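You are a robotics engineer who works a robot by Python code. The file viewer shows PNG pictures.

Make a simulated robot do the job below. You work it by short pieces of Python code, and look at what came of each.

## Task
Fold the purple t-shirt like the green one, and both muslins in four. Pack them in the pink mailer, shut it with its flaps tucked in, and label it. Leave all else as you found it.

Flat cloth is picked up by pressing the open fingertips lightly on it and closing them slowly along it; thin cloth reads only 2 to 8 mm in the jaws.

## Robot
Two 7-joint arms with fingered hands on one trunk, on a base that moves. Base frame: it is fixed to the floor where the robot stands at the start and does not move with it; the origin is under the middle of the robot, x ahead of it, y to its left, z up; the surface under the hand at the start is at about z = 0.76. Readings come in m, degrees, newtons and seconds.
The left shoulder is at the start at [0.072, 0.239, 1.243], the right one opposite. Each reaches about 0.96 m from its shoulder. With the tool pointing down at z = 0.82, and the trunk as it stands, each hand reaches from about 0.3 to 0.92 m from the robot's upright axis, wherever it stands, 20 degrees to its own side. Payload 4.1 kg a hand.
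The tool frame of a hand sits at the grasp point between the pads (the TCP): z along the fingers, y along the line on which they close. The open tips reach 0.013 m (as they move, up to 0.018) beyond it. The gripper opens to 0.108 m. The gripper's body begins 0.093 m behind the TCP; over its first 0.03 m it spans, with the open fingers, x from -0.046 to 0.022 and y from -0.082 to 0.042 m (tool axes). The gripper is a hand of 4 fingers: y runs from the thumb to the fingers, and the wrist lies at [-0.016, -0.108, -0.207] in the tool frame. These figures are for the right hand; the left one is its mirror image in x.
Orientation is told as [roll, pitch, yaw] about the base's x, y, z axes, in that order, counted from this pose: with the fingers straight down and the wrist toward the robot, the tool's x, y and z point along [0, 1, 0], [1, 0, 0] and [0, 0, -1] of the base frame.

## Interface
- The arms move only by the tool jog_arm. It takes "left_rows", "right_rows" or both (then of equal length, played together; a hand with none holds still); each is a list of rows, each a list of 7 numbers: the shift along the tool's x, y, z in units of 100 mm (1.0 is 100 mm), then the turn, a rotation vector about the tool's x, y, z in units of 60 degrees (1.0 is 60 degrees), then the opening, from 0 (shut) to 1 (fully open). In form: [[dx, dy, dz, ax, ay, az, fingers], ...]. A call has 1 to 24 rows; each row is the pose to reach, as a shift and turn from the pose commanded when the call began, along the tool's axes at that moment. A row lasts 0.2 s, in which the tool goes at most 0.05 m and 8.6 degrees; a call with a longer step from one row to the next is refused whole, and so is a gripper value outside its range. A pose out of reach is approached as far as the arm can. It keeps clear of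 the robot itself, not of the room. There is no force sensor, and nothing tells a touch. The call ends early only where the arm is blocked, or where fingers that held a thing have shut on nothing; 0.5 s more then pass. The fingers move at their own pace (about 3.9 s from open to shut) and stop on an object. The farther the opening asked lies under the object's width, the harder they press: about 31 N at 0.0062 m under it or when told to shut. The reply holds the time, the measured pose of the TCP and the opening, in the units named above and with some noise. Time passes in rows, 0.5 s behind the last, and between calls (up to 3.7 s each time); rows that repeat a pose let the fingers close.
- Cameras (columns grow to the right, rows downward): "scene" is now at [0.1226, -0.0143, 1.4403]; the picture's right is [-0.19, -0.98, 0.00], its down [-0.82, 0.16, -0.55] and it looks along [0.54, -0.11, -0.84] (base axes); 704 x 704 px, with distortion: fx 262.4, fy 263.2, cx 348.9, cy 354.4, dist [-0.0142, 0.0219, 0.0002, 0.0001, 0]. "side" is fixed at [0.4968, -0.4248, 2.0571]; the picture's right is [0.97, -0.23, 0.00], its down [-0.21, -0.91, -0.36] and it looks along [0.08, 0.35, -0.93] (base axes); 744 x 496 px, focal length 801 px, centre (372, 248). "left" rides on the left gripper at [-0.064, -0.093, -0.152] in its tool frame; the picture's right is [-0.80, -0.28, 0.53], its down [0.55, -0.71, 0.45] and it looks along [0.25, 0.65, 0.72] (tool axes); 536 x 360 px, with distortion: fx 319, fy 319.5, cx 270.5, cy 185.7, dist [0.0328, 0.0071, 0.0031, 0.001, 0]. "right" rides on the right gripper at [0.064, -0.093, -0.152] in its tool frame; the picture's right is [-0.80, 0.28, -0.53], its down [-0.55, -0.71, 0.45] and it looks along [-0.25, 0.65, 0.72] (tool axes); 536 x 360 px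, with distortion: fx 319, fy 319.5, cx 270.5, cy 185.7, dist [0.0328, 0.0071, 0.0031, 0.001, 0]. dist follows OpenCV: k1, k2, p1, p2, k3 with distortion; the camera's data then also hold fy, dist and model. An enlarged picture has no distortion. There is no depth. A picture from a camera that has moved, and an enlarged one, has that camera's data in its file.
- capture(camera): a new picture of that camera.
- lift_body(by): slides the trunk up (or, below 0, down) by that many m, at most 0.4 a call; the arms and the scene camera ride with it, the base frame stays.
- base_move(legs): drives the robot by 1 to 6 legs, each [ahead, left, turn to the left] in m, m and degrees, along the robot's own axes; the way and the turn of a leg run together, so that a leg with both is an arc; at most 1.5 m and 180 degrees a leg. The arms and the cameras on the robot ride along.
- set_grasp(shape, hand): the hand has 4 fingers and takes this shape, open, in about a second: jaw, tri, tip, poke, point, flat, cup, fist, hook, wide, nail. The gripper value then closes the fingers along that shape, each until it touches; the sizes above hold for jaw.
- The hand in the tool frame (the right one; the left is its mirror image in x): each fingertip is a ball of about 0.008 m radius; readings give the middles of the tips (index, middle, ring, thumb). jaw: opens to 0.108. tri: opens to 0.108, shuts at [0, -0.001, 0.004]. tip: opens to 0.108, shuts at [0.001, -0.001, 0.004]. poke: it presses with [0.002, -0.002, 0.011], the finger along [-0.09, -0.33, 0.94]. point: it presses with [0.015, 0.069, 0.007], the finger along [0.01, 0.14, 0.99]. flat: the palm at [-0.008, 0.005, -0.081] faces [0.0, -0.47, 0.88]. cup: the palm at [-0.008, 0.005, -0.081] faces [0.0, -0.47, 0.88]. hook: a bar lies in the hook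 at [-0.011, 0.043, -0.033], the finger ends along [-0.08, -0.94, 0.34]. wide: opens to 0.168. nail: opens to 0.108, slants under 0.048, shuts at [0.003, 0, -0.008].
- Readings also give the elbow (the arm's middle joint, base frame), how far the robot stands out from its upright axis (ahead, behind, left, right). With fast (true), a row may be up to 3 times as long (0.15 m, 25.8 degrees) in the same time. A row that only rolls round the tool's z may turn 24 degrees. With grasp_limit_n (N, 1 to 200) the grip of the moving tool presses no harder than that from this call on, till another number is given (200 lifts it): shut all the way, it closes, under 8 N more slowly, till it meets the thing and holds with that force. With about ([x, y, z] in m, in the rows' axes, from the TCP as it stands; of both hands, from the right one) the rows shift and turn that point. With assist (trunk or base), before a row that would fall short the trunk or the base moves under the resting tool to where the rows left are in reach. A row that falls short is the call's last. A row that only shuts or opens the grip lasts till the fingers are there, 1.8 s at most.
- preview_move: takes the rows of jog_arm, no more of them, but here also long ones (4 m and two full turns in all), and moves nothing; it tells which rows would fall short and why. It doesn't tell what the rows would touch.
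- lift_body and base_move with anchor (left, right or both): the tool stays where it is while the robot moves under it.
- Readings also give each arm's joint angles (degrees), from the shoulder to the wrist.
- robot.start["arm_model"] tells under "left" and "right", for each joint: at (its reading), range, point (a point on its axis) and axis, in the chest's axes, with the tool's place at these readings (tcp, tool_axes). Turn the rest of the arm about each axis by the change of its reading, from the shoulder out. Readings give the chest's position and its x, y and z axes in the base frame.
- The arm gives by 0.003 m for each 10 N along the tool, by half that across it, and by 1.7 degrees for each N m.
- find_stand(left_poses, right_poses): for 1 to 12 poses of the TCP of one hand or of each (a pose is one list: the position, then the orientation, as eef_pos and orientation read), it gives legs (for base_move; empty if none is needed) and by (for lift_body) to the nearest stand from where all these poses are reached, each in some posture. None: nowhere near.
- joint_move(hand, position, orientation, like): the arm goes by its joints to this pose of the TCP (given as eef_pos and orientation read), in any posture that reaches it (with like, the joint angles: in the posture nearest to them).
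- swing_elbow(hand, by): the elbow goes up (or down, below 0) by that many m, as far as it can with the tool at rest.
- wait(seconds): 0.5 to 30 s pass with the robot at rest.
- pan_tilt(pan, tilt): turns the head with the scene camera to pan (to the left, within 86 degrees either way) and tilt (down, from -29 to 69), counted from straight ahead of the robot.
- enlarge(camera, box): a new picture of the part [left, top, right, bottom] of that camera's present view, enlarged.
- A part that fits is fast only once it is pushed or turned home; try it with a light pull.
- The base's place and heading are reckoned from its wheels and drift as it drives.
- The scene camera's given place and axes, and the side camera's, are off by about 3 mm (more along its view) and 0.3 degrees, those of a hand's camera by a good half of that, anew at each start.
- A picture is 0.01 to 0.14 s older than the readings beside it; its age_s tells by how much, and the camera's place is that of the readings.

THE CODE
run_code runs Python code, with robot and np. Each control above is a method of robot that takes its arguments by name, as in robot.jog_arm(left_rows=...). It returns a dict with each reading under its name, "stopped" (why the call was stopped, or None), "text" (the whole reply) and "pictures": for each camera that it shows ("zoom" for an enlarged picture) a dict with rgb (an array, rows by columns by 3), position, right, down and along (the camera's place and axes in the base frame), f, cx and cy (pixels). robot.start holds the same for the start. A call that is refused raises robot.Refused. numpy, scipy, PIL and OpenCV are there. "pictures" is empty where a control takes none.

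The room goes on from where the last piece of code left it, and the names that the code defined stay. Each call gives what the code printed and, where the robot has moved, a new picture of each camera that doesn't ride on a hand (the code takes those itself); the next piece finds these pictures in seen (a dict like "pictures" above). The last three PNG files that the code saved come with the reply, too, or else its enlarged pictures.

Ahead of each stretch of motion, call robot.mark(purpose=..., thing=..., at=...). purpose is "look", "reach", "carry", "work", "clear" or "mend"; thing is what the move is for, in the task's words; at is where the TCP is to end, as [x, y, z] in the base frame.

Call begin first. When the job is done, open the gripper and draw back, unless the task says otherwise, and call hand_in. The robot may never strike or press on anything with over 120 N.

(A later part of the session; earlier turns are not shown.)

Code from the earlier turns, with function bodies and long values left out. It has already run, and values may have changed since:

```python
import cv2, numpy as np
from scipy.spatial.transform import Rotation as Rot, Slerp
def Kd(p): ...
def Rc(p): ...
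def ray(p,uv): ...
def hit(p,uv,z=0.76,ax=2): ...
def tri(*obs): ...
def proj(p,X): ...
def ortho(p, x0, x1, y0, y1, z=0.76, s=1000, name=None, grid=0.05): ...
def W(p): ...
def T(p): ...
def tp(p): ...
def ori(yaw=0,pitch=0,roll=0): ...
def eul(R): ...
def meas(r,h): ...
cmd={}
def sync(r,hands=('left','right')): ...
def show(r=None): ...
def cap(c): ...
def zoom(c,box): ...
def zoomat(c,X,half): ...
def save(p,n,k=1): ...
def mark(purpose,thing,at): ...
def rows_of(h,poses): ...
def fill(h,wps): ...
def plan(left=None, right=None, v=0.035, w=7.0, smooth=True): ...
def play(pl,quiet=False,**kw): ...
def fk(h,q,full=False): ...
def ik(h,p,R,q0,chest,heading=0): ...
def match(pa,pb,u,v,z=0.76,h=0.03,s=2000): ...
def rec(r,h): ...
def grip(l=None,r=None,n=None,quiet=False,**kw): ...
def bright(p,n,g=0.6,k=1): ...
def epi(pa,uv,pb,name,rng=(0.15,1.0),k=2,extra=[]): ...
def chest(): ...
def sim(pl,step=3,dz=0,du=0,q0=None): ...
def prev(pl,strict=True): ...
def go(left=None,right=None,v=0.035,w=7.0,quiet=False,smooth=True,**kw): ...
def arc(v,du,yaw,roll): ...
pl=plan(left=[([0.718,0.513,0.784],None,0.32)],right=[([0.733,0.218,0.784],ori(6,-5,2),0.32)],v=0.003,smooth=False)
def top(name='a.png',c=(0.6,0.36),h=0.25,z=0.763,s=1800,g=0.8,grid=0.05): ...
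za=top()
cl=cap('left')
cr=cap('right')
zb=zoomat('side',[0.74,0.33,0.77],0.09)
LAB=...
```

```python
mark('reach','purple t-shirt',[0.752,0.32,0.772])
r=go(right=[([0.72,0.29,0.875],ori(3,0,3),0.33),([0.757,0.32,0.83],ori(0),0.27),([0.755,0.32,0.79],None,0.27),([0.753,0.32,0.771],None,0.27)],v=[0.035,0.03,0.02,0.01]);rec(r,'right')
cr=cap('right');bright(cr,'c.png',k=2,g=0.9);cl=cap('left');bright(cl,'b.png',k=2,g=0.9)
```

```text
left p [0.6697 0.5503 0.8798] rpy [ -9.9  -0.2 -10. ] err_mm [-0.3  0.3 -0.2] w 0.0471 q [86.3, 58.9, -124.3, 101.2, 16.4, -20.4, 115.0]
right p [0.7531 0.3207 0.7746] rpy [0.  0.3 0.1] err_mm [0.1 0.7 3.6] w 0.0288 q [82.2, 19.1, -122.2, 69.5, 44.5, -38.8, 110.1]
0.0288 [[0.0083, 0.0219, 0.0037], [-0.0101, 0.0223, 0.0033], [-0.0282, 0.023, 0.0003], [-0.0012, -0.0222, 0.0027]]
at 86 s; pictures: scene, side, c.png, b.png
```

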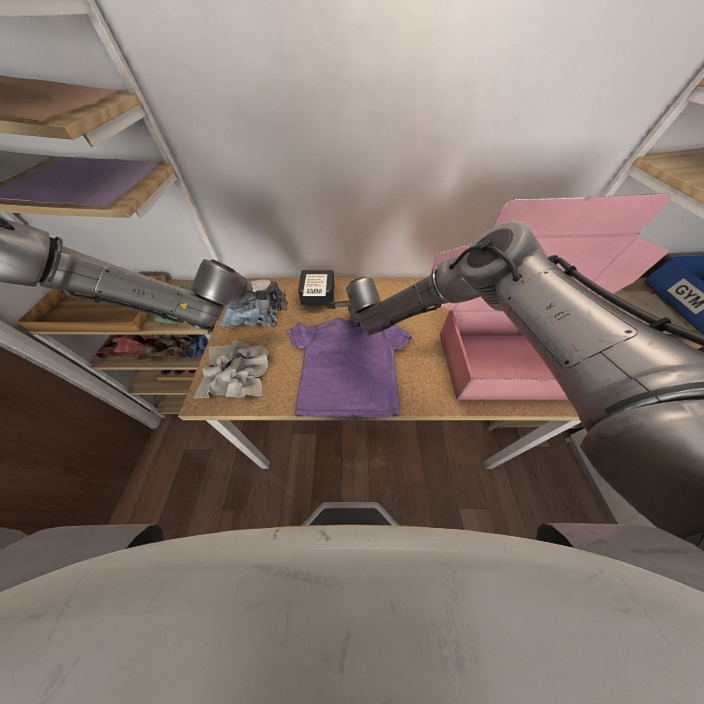

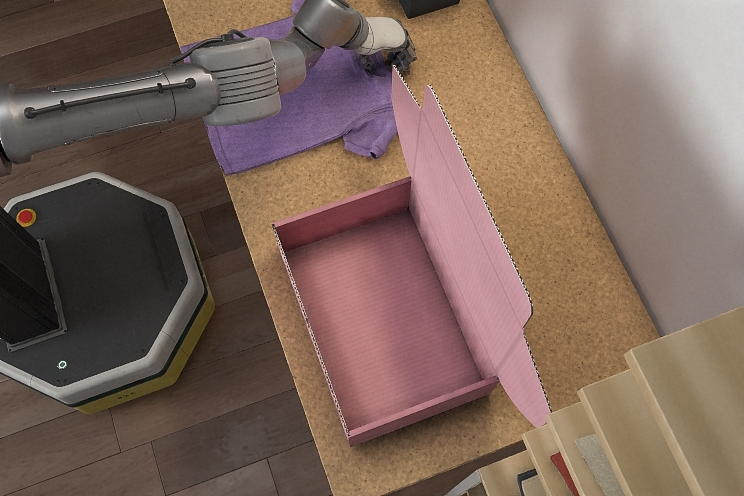

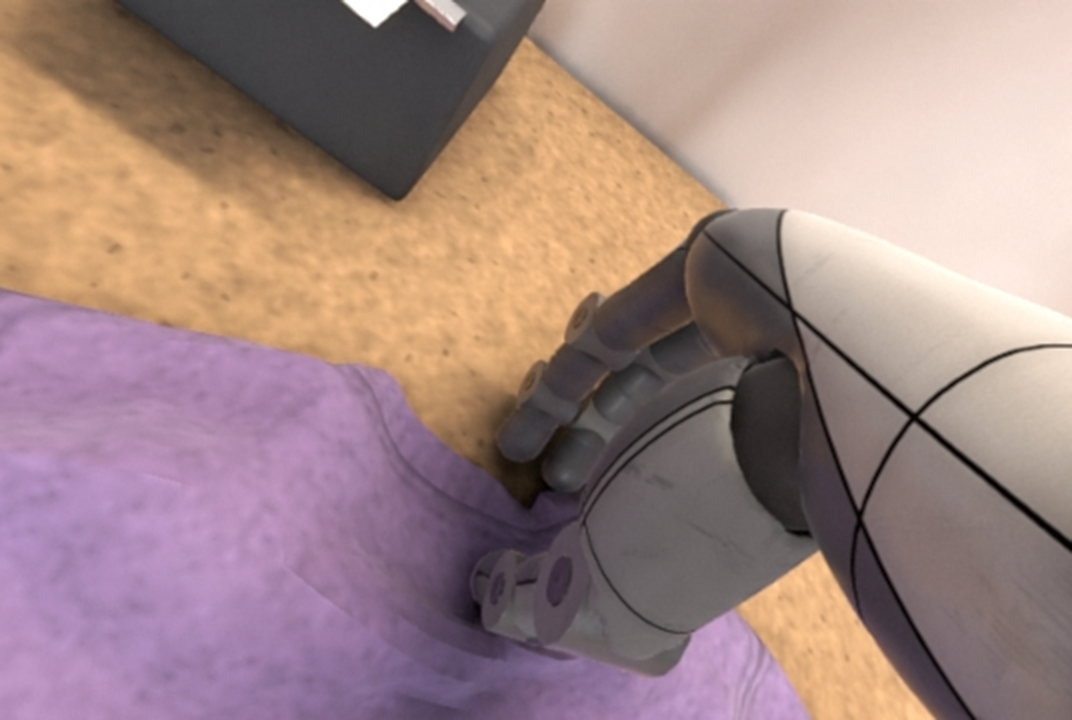

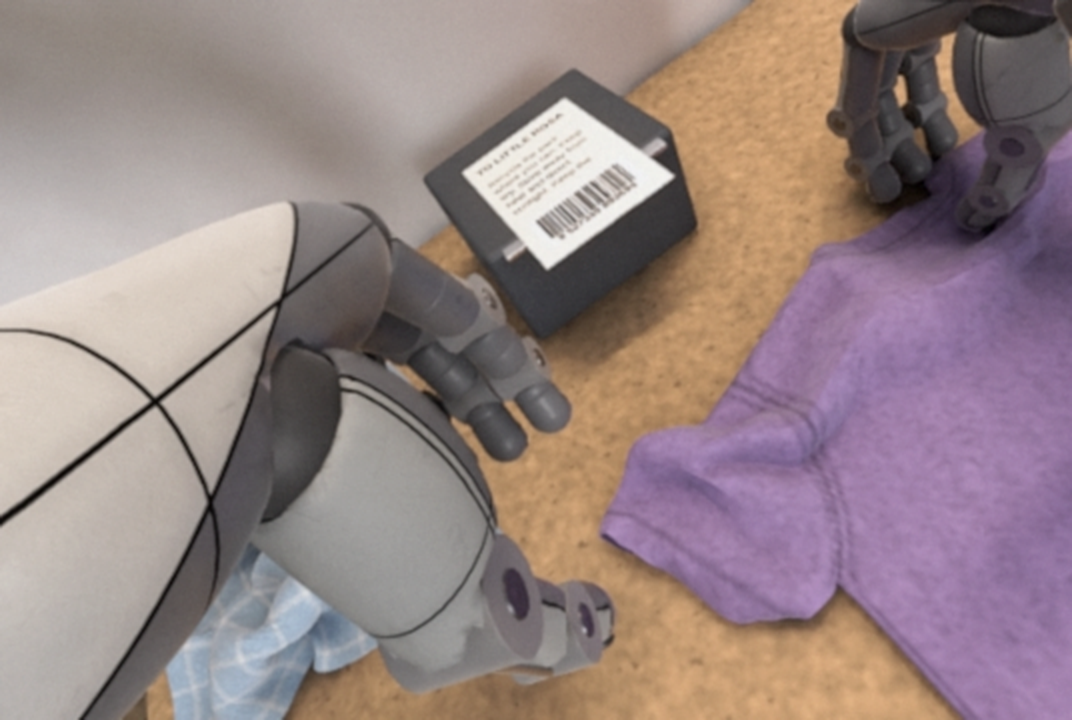

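```python
mark('work','purple t-shirt',[0.787,0.316,0.782])
pl=plan(right=[([0.755,0.32,0.773],None,0)],v=0.0005,smooth=False);print(len(pl['right']))
r=play(pl);rec(r,'right')
cl=cap('left');bright(cl,'b.png',k=2,g=0.9)
r=go(right=[([0.768,0.319,0.792],None,0),([0.785,0.315,0.785],None,0)],v=0.012);rec(r,'right')
cr=cap('right');bright(cr,'c.png',k=2,g=0.9);cl=cap('left');bright(cl,'a.png',k=2,g=0.9)
```

```text
6
left p [0.6701 0.5504 0.8796] rpy [ -9.9  -0.2 -10. ] err_mm [ 0.1  0.4 -0.4] w 0.0471 q [86.4, 59.0, -124.3, 101.4, 16.4, -20.5, 115.0]
right p [0.7552 0.3208 0.7735] rpy [0.  0.  0.1] err_mm [0.2 0.8 0.5] w 0.0027 q [82.0, 19.0, -122.1, 69.2, 44.1, -38.8, 110.3]
0.0027 [[0.0095, 0.0112, 0.004], [-0.0097, -0.0008, -0.0006], [-0.0278, 0.0047, 0.0001], [0.0033, 0.0056, -0.0037]]
PROBLEM stopped in row 5 (right hand): the held thing left the tool; the commanded pose is now the measured one
time_s: 90.0
left_eef_pos: [0.596, 0.6301, 0.8795]
left_orientation: [-9.9, -0.2, -2.8]
left_width: 0.0471
left_shape: jaw
left_fingertips: [[-0.0091, 0.0307, 0.0044], [0.0106, 0.0318, 0.0035], [0.0268, 0.032, 0.0001], [0.0029, -0.0321, 0.0031]]
left_joint angles: [86.4, 59.0, -124.3, 101.4, 16.4, -20.5, 115.0]
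left_elbow: [0.274, 0.845, 1.297]
right_eef_pos: [0.7344, 0.4124, 0.7869]
right_orientation: [0.0, 0.2, 7.3]
right_width: 0.0
right_shape: jaw
right_fingertips: [[0.0091, 0.0121, 0.0057], [-0.0106, -0.0038, -0.0009], [-0.0277, 0.0023, 0.0008], [0.0038, 0.0067, -0.0029]]
right_joint angles: [82.8, 18.1, -121.8, 64.5, 50.0, -36.4, 104.1]
right_elbow: [0.45, 0.161, 1.193]
right joints allow a turn about the tool's z of: [50.0, -60.0]
trunk travel left (down, up): [-0.75, 0.19]
robot x, y, heading: [-0.0517, 0.3291, 8.2]
stands out: [0.83, 0.29, 0.56, 0.31]
chest position: [-0.0421, 0.3268, 1.2429]
chest axes: [[0.9899, 0.1418, -0.0053], [-0.1419, 0.9899, -0.0012], [0.0051, 0.0019, 1.0]]
head pan, tilt: [-0.1, 54.0]
stopped in row 5 (right hand): the held thing left the tool; the commanded pose is now the measured one
left p [0.6703 0.5504 0.8795] rpy [ -9.9  -0.2 -10. ] err_mm [ 0.3  0.4 -0.5] w 0.0471 q [86.4, 59.0, -124.3, 101.4, 16.4, -20.5, 115.0]
right p [0.7803 0.3171 0.7869] rpy [0.  0.2 0.1] err_mm [-4.7  2.1  1.9] w 0.0 q [82.8, 18.1, -121.8, 64.5, 50.0, -36.4, 104.1]
STOPPED stopped in row 5 (right hand): the held thing left the tool; the commanded pose is now the measured one
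Traceback (most recent call last):
  File "code37", line 5, in <module>
    r=go(right=[([0.768,0.319,0.792],None,0),([0.785,0.315,0.785],None,0)],v=0.012);rec(r,'right')
  File "code30", line 11, in go
    pl=plan(left,right,v,w,smooth);prev(pl);return play(pl,quiet,**kw)
                                                   ~~~~^^^^^^^^^^^^^^^
RuntimeError: stopped
at 90 s; pictures: scene, side, b.png
```

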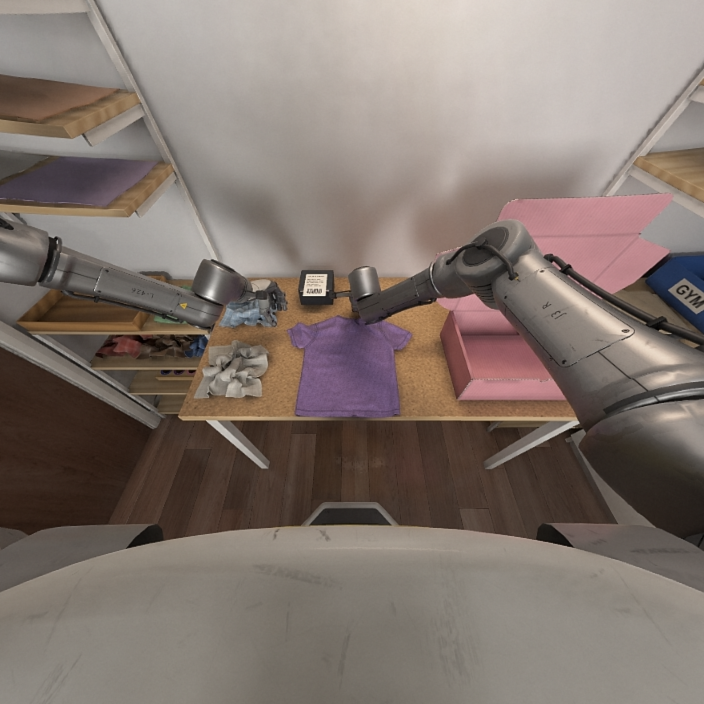

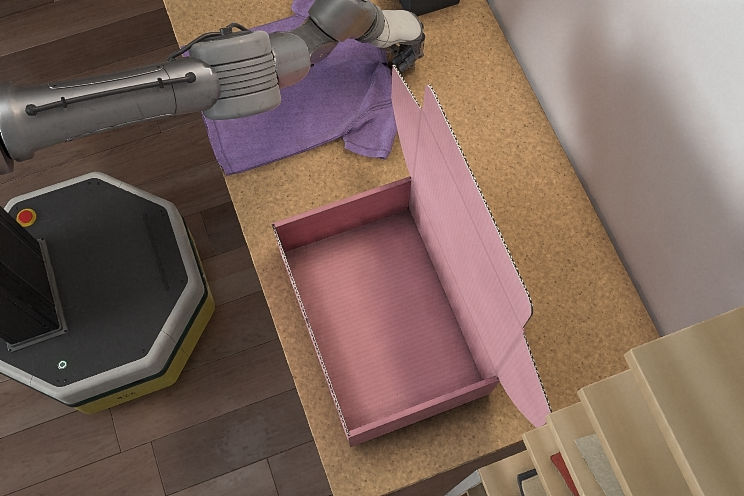

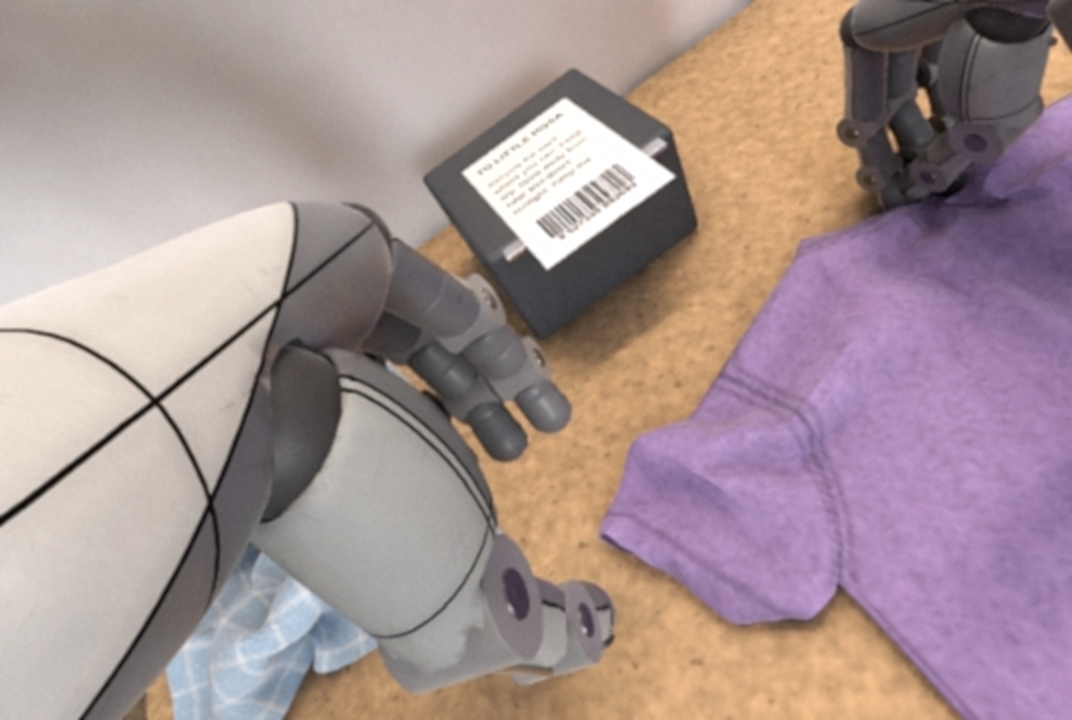

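```python
cr=cap('right');bright(cr,'c.png',k=2,g=0.9);cl=cap('left');bright(cl,'b.png',k=2,g=0.9);za=top()
```

```text
at 90 s; pictures: c.png, b.png, a.png
```

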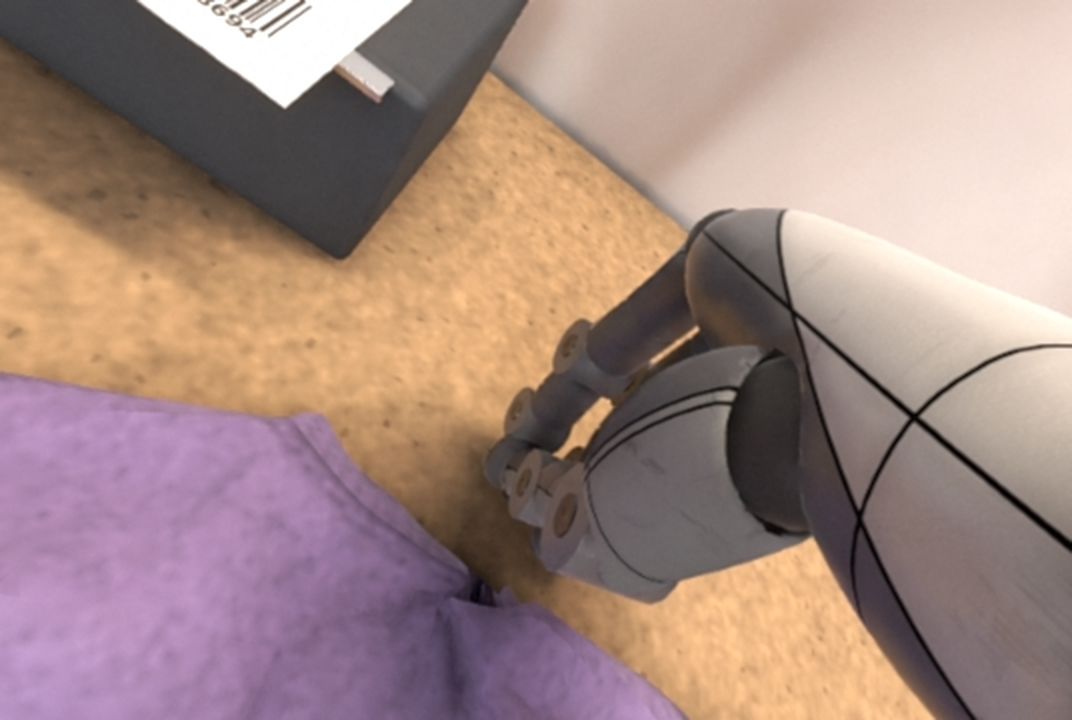

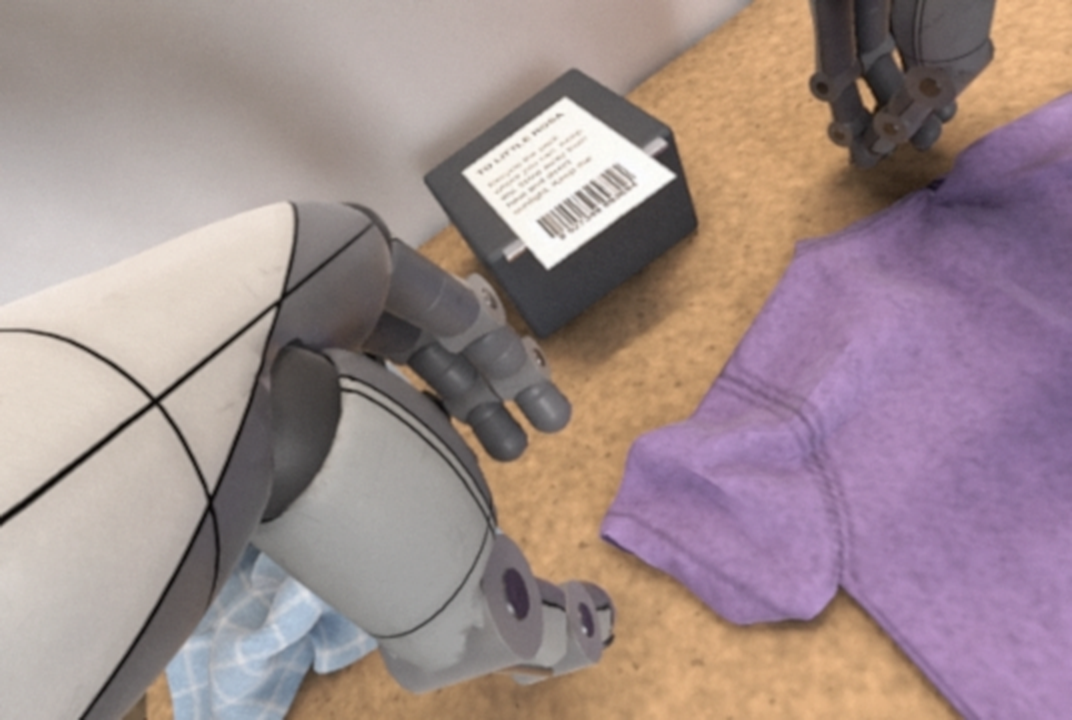

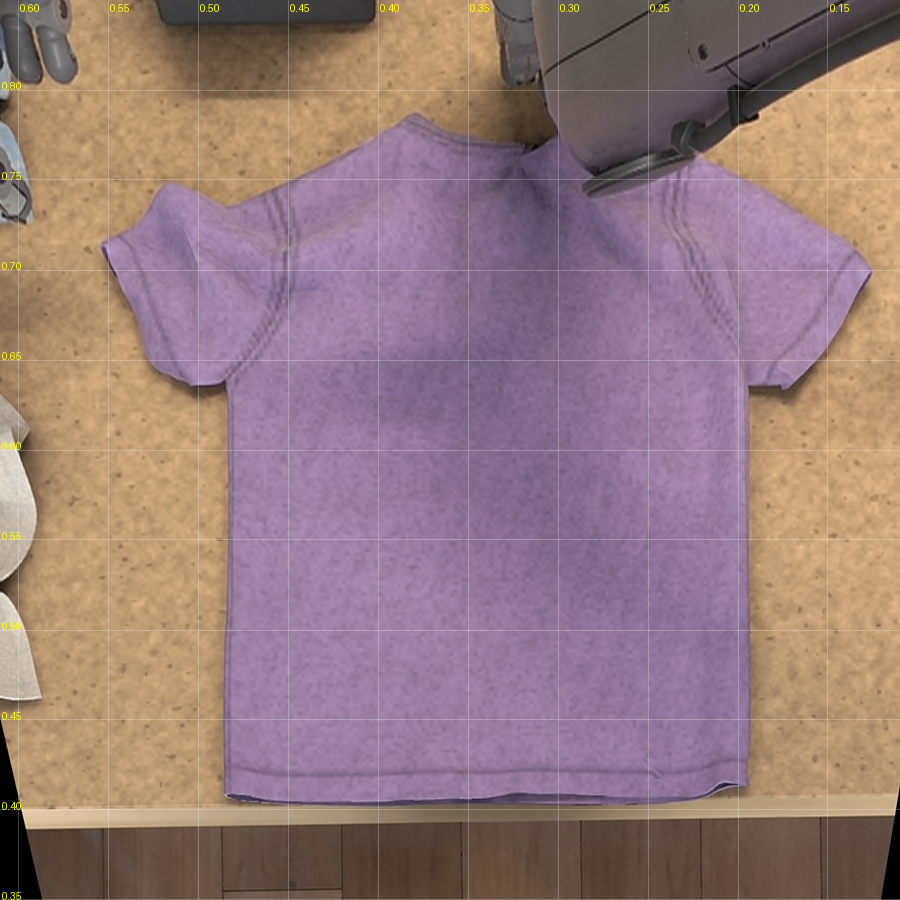

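```python
cmd['right'][2]=0.0
pl=plan(left=[([0.675,0.54,0.87],ori(-35,0,-5),0.4),([0.682,0.51,0.83],ori(-85,-1),0.33),([0.682,0.505,0.80],ori(-90,-1.5),0.33),([0.682,0.505,0.772],None,0.33)],
        right=[([0.72,0.33,0.85],ori(20),0.15),([0.45,0.44,0.84],ori(85,-1),0.27),([0.428,0.456,0.80],ori(90,-1.5),0.27),([0.428,0.456,0.772],None,0.27)],v=[0.035,0.035,0.025,0.012])
sim(pl,step=4);prev(pl)
mark('reach','purple t-shirt',[0.682,0.505,0.772])
r=play(pl);rec(r,'left');rec(r,'right')
cr=cap('right');bright(cr,'c.png',k=1.5,g=0.9);cl=cap('left');bright(cl,'b.png',k=1.5,g=0.9)
```

```text
l 0 [0.67  0.549 0.879] [  86.   58. -125.  100.   16.  -18.  114.] 
l 4 [0.675 0.539 0.869] [  87.   55. -128.   90.   10.    0.  101.] 
l 8 [0.678 0.527 0.853] [  83.   51. -126.   80.    5.   17.   88.] 
l 12 [0.681 0.515 0.836] [  81.   45. -125.   68.    2.   34.   75.] 
l 16 [0.682 0.505 0.796] [  76.   38. -126.   54.    2.   46.   65.] 
l 19 [0.682 0.505 0.772] [  74.   35. -126.   50.    3.   47.   63.] 
r 0 [0.775 0.318 0.793] [  83.   19. -122.   66.   49.  -36.  104.] 
r 4 [0.711 0.334 0.847] [  88.   30. -121.   87.   36.  -32.  100.] 
r 8 [0.603 0.378 0.846] [  87.   33. -120.  100.   21.  -26.   92.] 
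r 12 [0.493 0.422 0.842] [  88.   30. -121.  107.   12.  -18.   83.] 
r 16 [0.429 0.455 0.797] [  84.   23. -123.  103.    6.  -13.   77.] 
r 19 [0.428 0.456 0.772] [  81.   22. -123.  100.    5.  -13.   76.] 
left p [0.6831 0.5053 0.7748] rpy [  0.2  -1.2 -89.9] err_mm [1.1 0.3 2.8] w 0.0366 q [74.2, 36.1, -124.7, 50.5, 1.7, 46.6, 64.2]
right p [0.427  0.4559 0.775 ] rpy [-0.1 -1.5 89.9] err_mm [-1.  -0.1  3. ] w 0.0294 q [81.3, 21.7, -122.5, 101.3, 5.3, -13.5, 75.7]
0.0366 [[-0.0091, 0.025, 0.0038], [0.0102, 0.0267, 0.0044], [0.0273, 0.0255, -0.0002], [0.0019, -0.0252, 0.0022]]
0.0294 [[0.009, 0.0219, 0.0042], [-0.0091, 0.023, 0.0043], [-0.0282, 0.0236, 0.001], [-0.0013, -0.0219, 0.0035]]
at 95 s; pictures: scene, side, c.png, b.png
```

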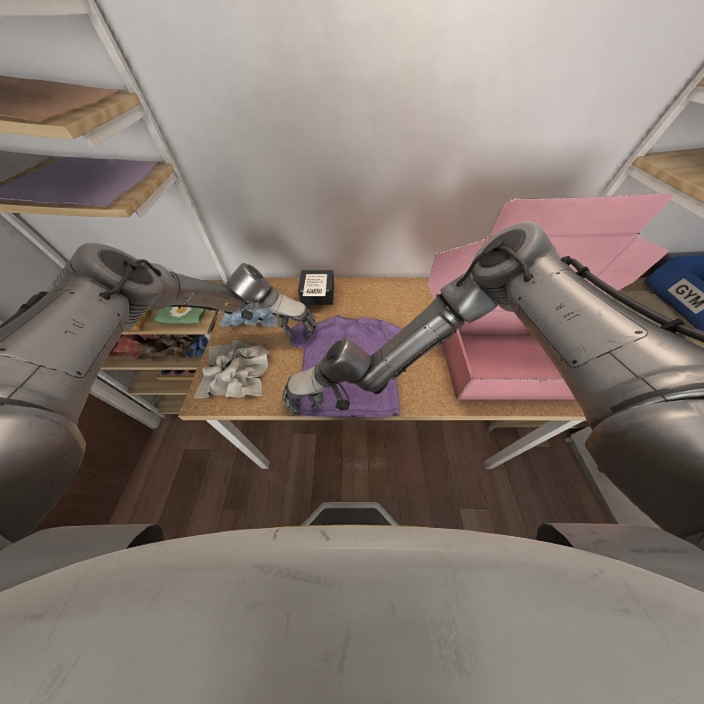

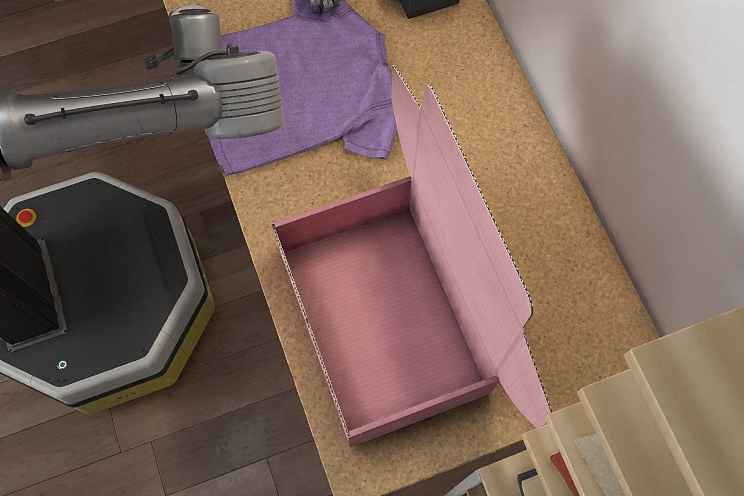

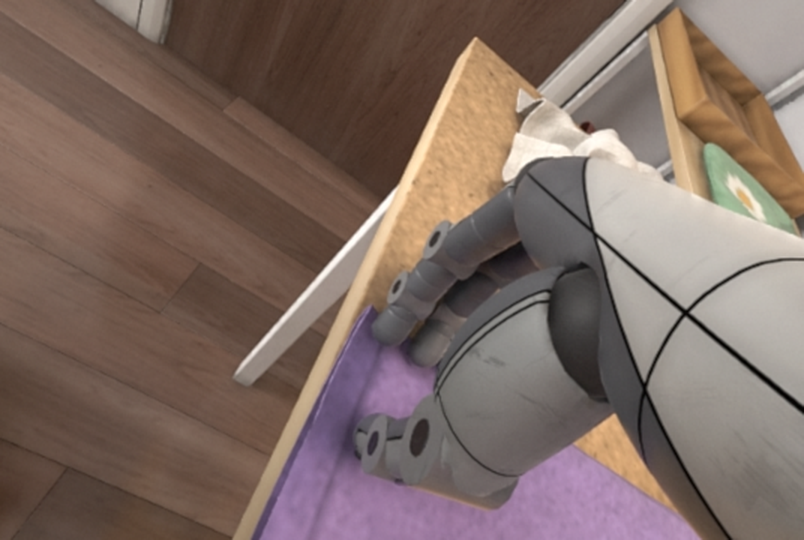

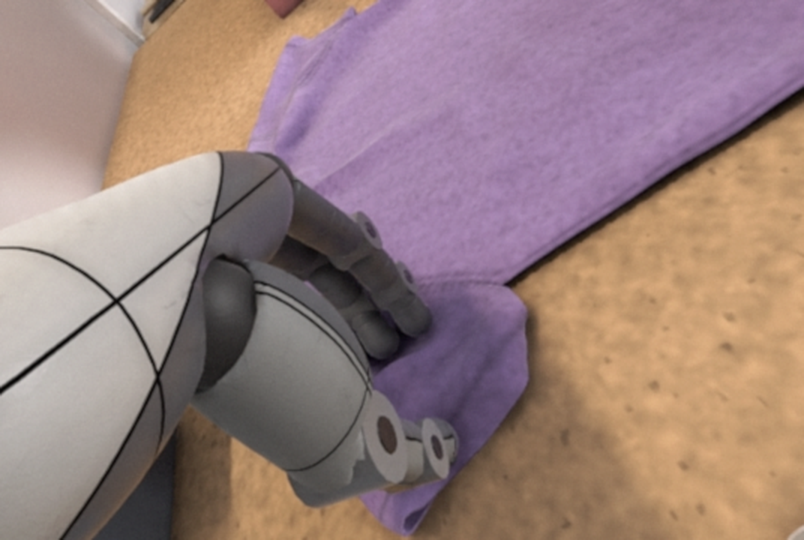

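```python
def lin(left=None,right=None,n=8,hold=0):
    pl={}
    for h,w in(('left',left),('right',right)):
        if w is None: continue
        a,b=fill(h,[w]);sl=Slerp([0,1],Rot.from_matrix([a[1],b[1]]))
        pl[h]=[(a[0]+(b[0]-a[0])*t,sl(t).as_matrix(),a[2]+(b[2]-a[2])*t) for t in list(np.arange(1,n+1)/n)+[1.0]*hold]
    return pl
mark('work','purple t-shirt',[0.682,0.49,0.773])
r=play(lin(left=([0.682,0.490,0.773],None,0),right=([0.428,0.442,0.773],None,0),n=8,hold=1));rec(r,'left');rec(r,'right')
cr=cap('right');bright(cr,'c.png',k=1.5,g=0.9);cl=cap('left');bright(cl,'b.png',k=1.5,g=0.9)
za=zoomat('scene',[0.43,0.45,0.78],0.07);bright(za,'a.png',g=0.8)
```

```text
left p [0.682  0.4903 0.7737] rpy [  0.   -1.5 -90. ] err_mm [0.  0.3 0.7] w 0.0096 q [74.4, 35.1, -124.5, 50.8, 1.6, 45.8, 65.1]
right p [0.4276 0.4421 0.7749] rpy [-0.1 -1.8 89.9] err_mm [-0.4  0.1  1.9] w 0.0051 q [80.4, 23.9, -122.3, 102.6, 4.2, -13.3, 74.9]
0.0096 [[-0.0009, 0.014, 0.0042], [0.0108, 0.0088, 0.0024], [0.0271, 0.0083, -0.0003], [-0.0021, 0.0012, -0.0018]]
0.0051 [[0.0087, 0.0116, 0.0053], [-0.0108, 0.0082, 0.0031], [-0.0274, 0.0051, 0.0009], [0.0031, 0.0021, -0.0033]]
at 97 s; pictures: scene, side, c.png, b.png, a.png
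```

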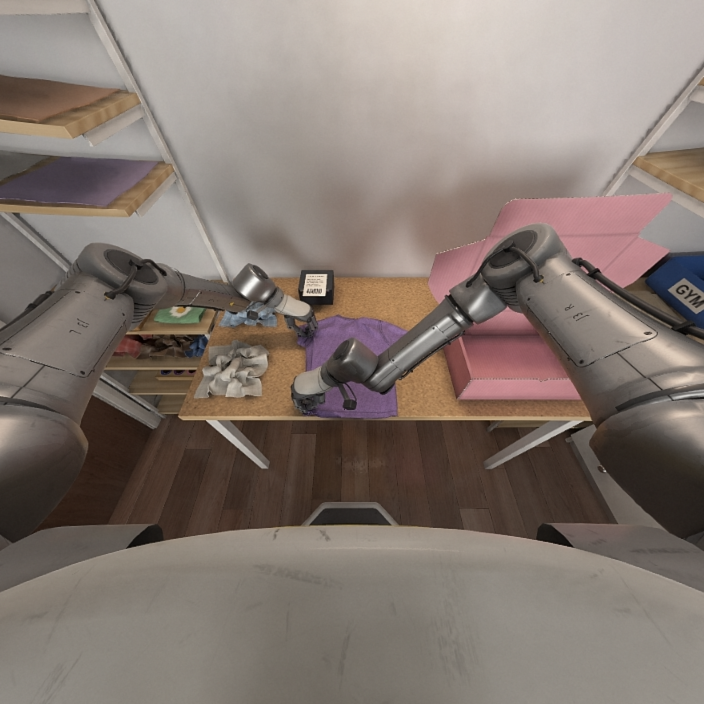

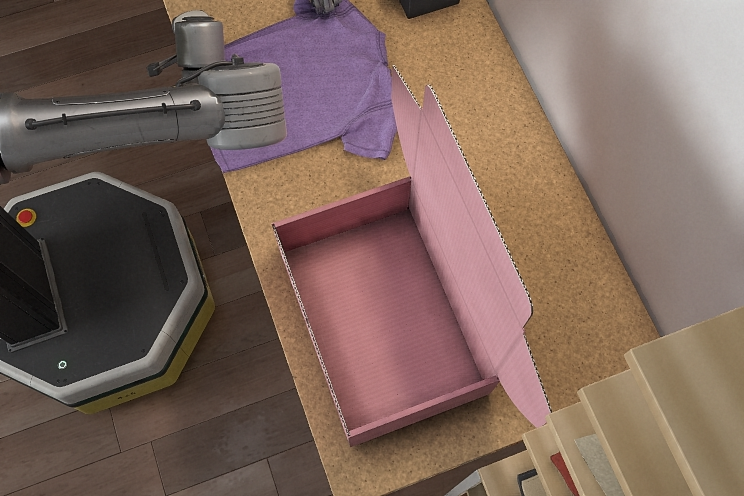

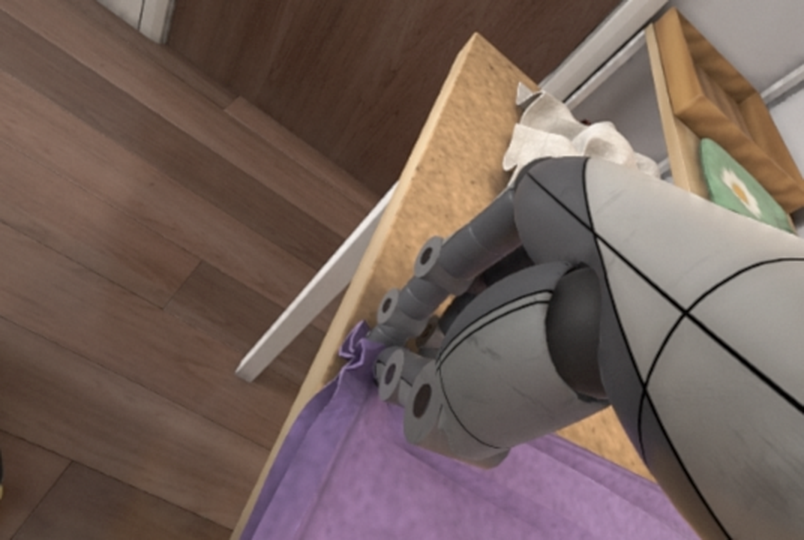

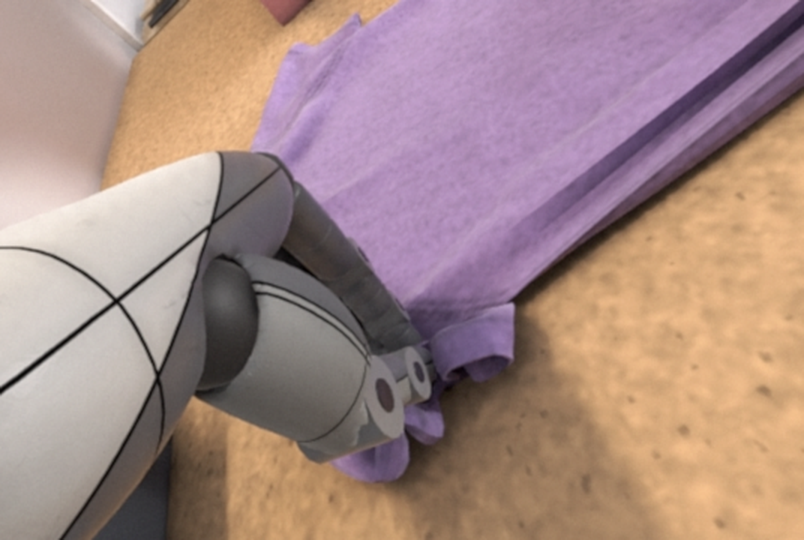

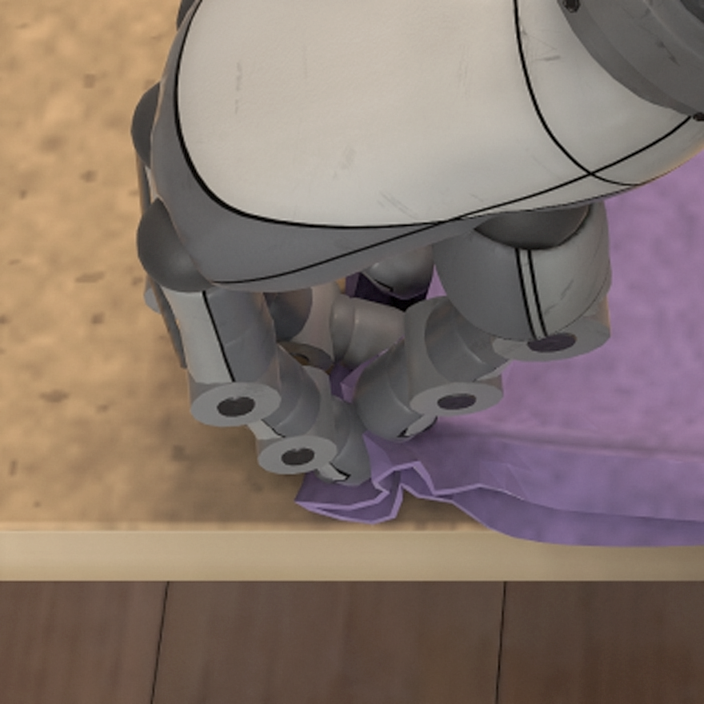

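```python
mark('work','purple t-shirt',[0.685,0.365,0.79])
r=go(left=[([0.683,0.472,0.808],ori(-90,3)),([0.685,0.428,0.832],ori(-90,15)),([0.686,0.388,0.82],ori(-90,28)),([0.686,0.364,0.795],ori(-90,38))],
     right=[([0.428,0.436,0.792],ori(90,-8)),([0.428,0.42,0.803],ori(90,-20)),([0.428,0.404,0.80],ori(90,-32)),([0.428,0.394,0.79],ori(90,-40))],v=0.015,w=5)
cr=cap('right');bright(cr,'c.png',k=1.5,g=0.9);cl=cap('left');bright(cl,'b.png',k=1.5,g=0.9)
za=zoomat('scene',[0.57,0.38,0.78],0.22);bright(za,'a.png',g=0.8)
```

```text
left p [0.687  0.3642 0.7954] rpy [  0.2  38.  -90.1] err_mm [1.  0.2 0.4] w 0.0033 q [83.1, 5.4, -127.7, 24.9, -43.6, 60.8, 115.5]
right p [0.4273 0.3935 0.7903] rpy [  0.  -39.8  90. ] err_mm [-0.7 -0.5  0.3] w 0.0 q [34.0, 39.0, -81.0, 95.0, -15.0, 20.3, 51.8]
at 101 s; pictures: scene, side, c.png, b.png, a.png
```

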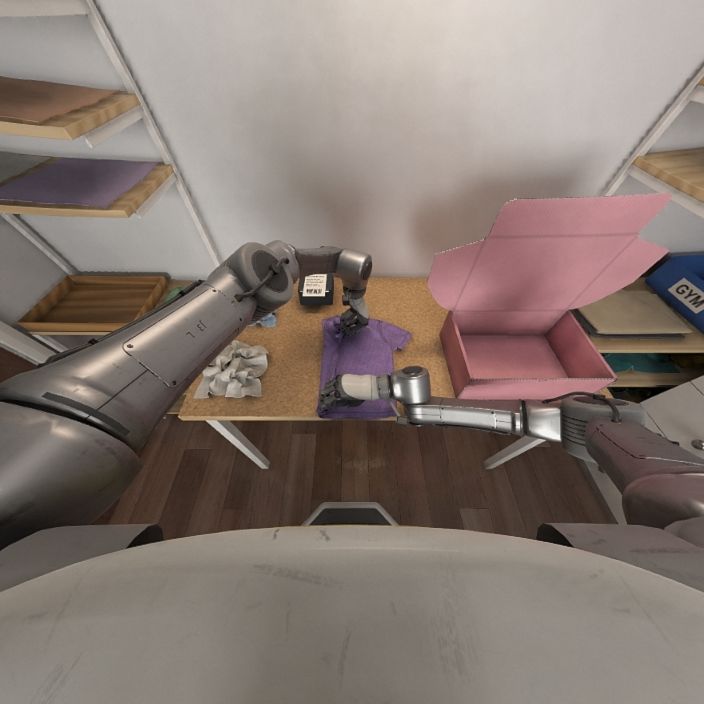

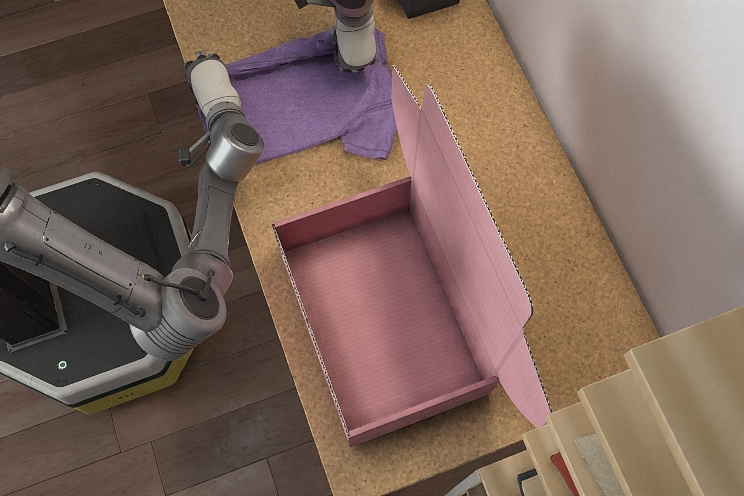

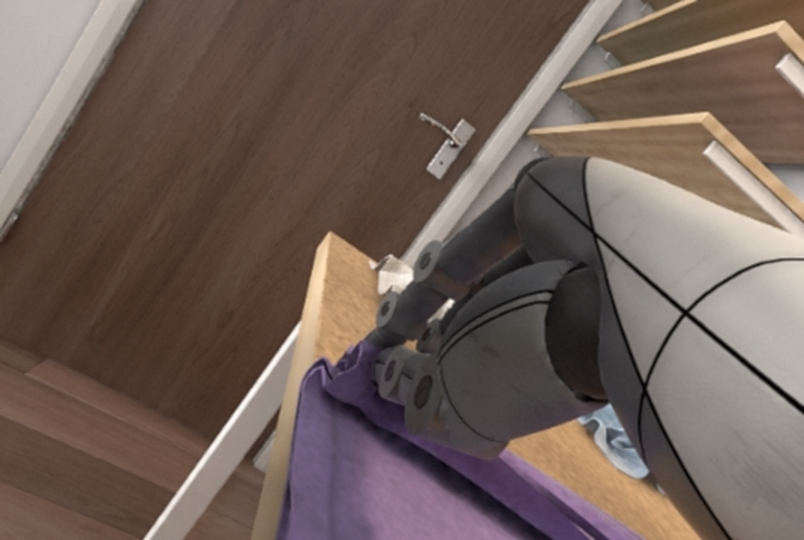

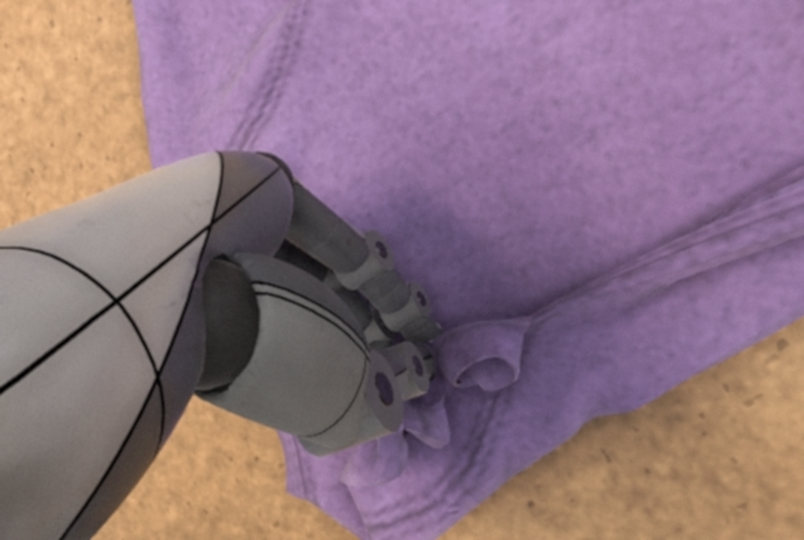

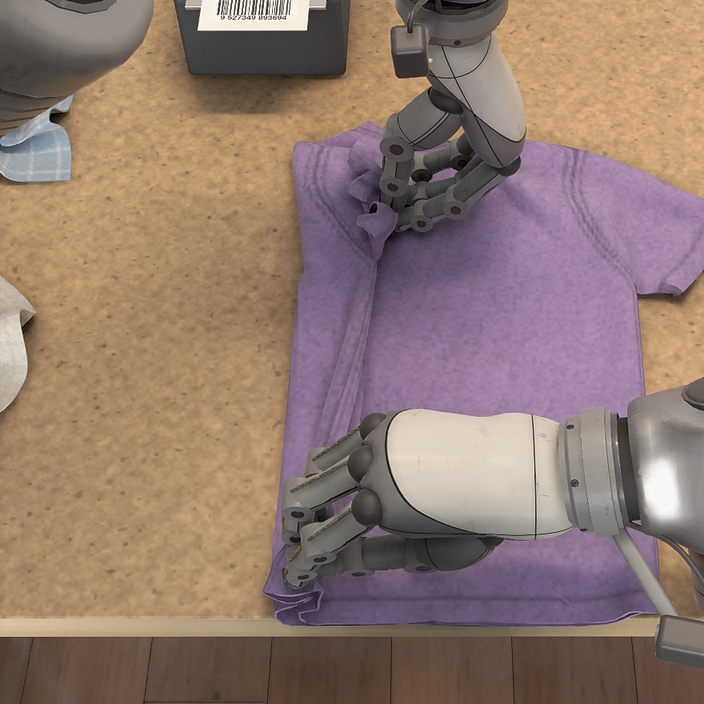

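```python
za=top(z=0.767)
zh=zoomat('scene',[0.43,0.41,0.78],0.06);bright(zh,'b.png',g=0.8)
zb=zoomat('side',[0.55,0.38,0.77],0.13);bright(zb,'c.png',g=0.9)
```

```text
at 101 s; pictures: a.png, b.png, c.png
```

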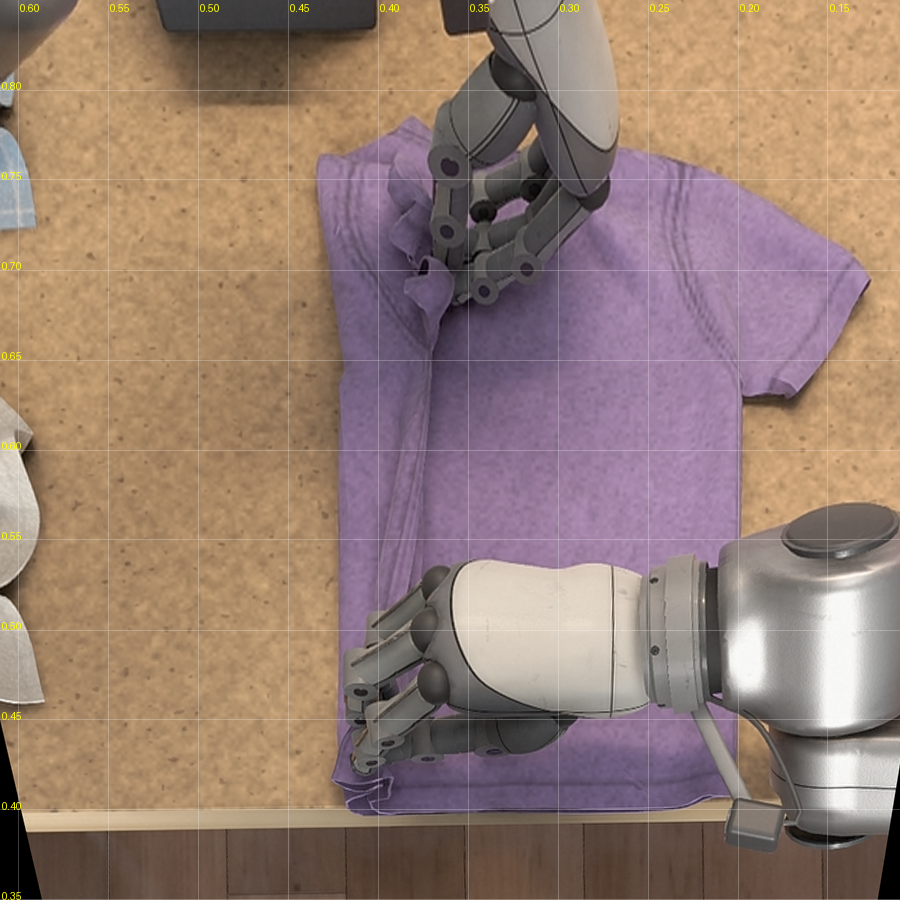

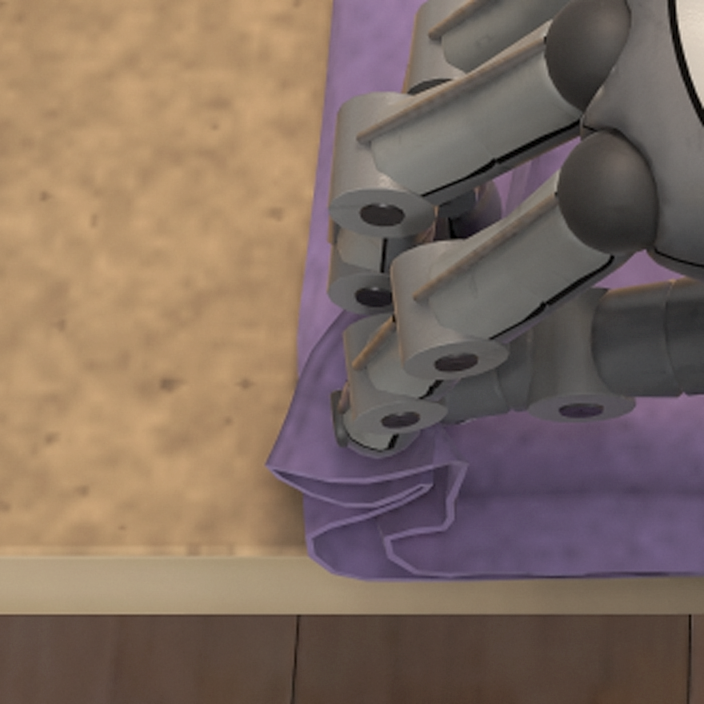

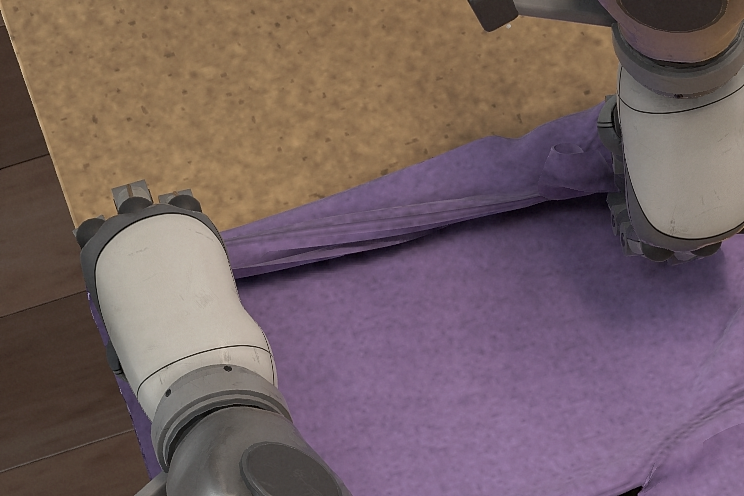

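```python
mark('clear','purple t-shirt',[0.68,0.33,0.87])
a=lin(left=([0.686,0.362,0.797],None,0.14),right=([0.428,0.393,0.792],None,0.14),n=4)
play(a,quiet=True)
r=go(left=[([0.686,0.315,0.795],None,0.16),([0.68,0.30,0.83],ori(-85,25),0.2),([0.66,0.31,0.87],ori(-70,15),0.25)],right=[([0.428,0.35,0.792],None,0.16),([0.428,0.32,0.82],ori(85,-30),0.2),([0.428,0.27,0.86],ori(70,-20),0.25)],v=[0.015,0.025,0.03])
za=top(z=0.767)
zb=zoomat('side',[0.6,0.33,0.77],0.16);bright(zb,'c.png',g=0.9)
```

```text
left p [0.6599 0.3094 0.8696] rpy [  0.4  15.2 -70.2] err_mm [-0.1 -0.6 -0.4] w 0.027 q [87.6, 24.7, -108.5, 58.9, -55.9, 40.5, 145.2]
right p [0.428  0.2691 0.8607] rpy [ -0.2 -20.3  70.1] err_mm [-0.  -0.9  0.7] w 0.0267 q [47.5, 62.9, -94.3, 125.3, -15.3, -14.6, 69.3]
at 107 s; pictures: scene, side, a.png, c.png
```

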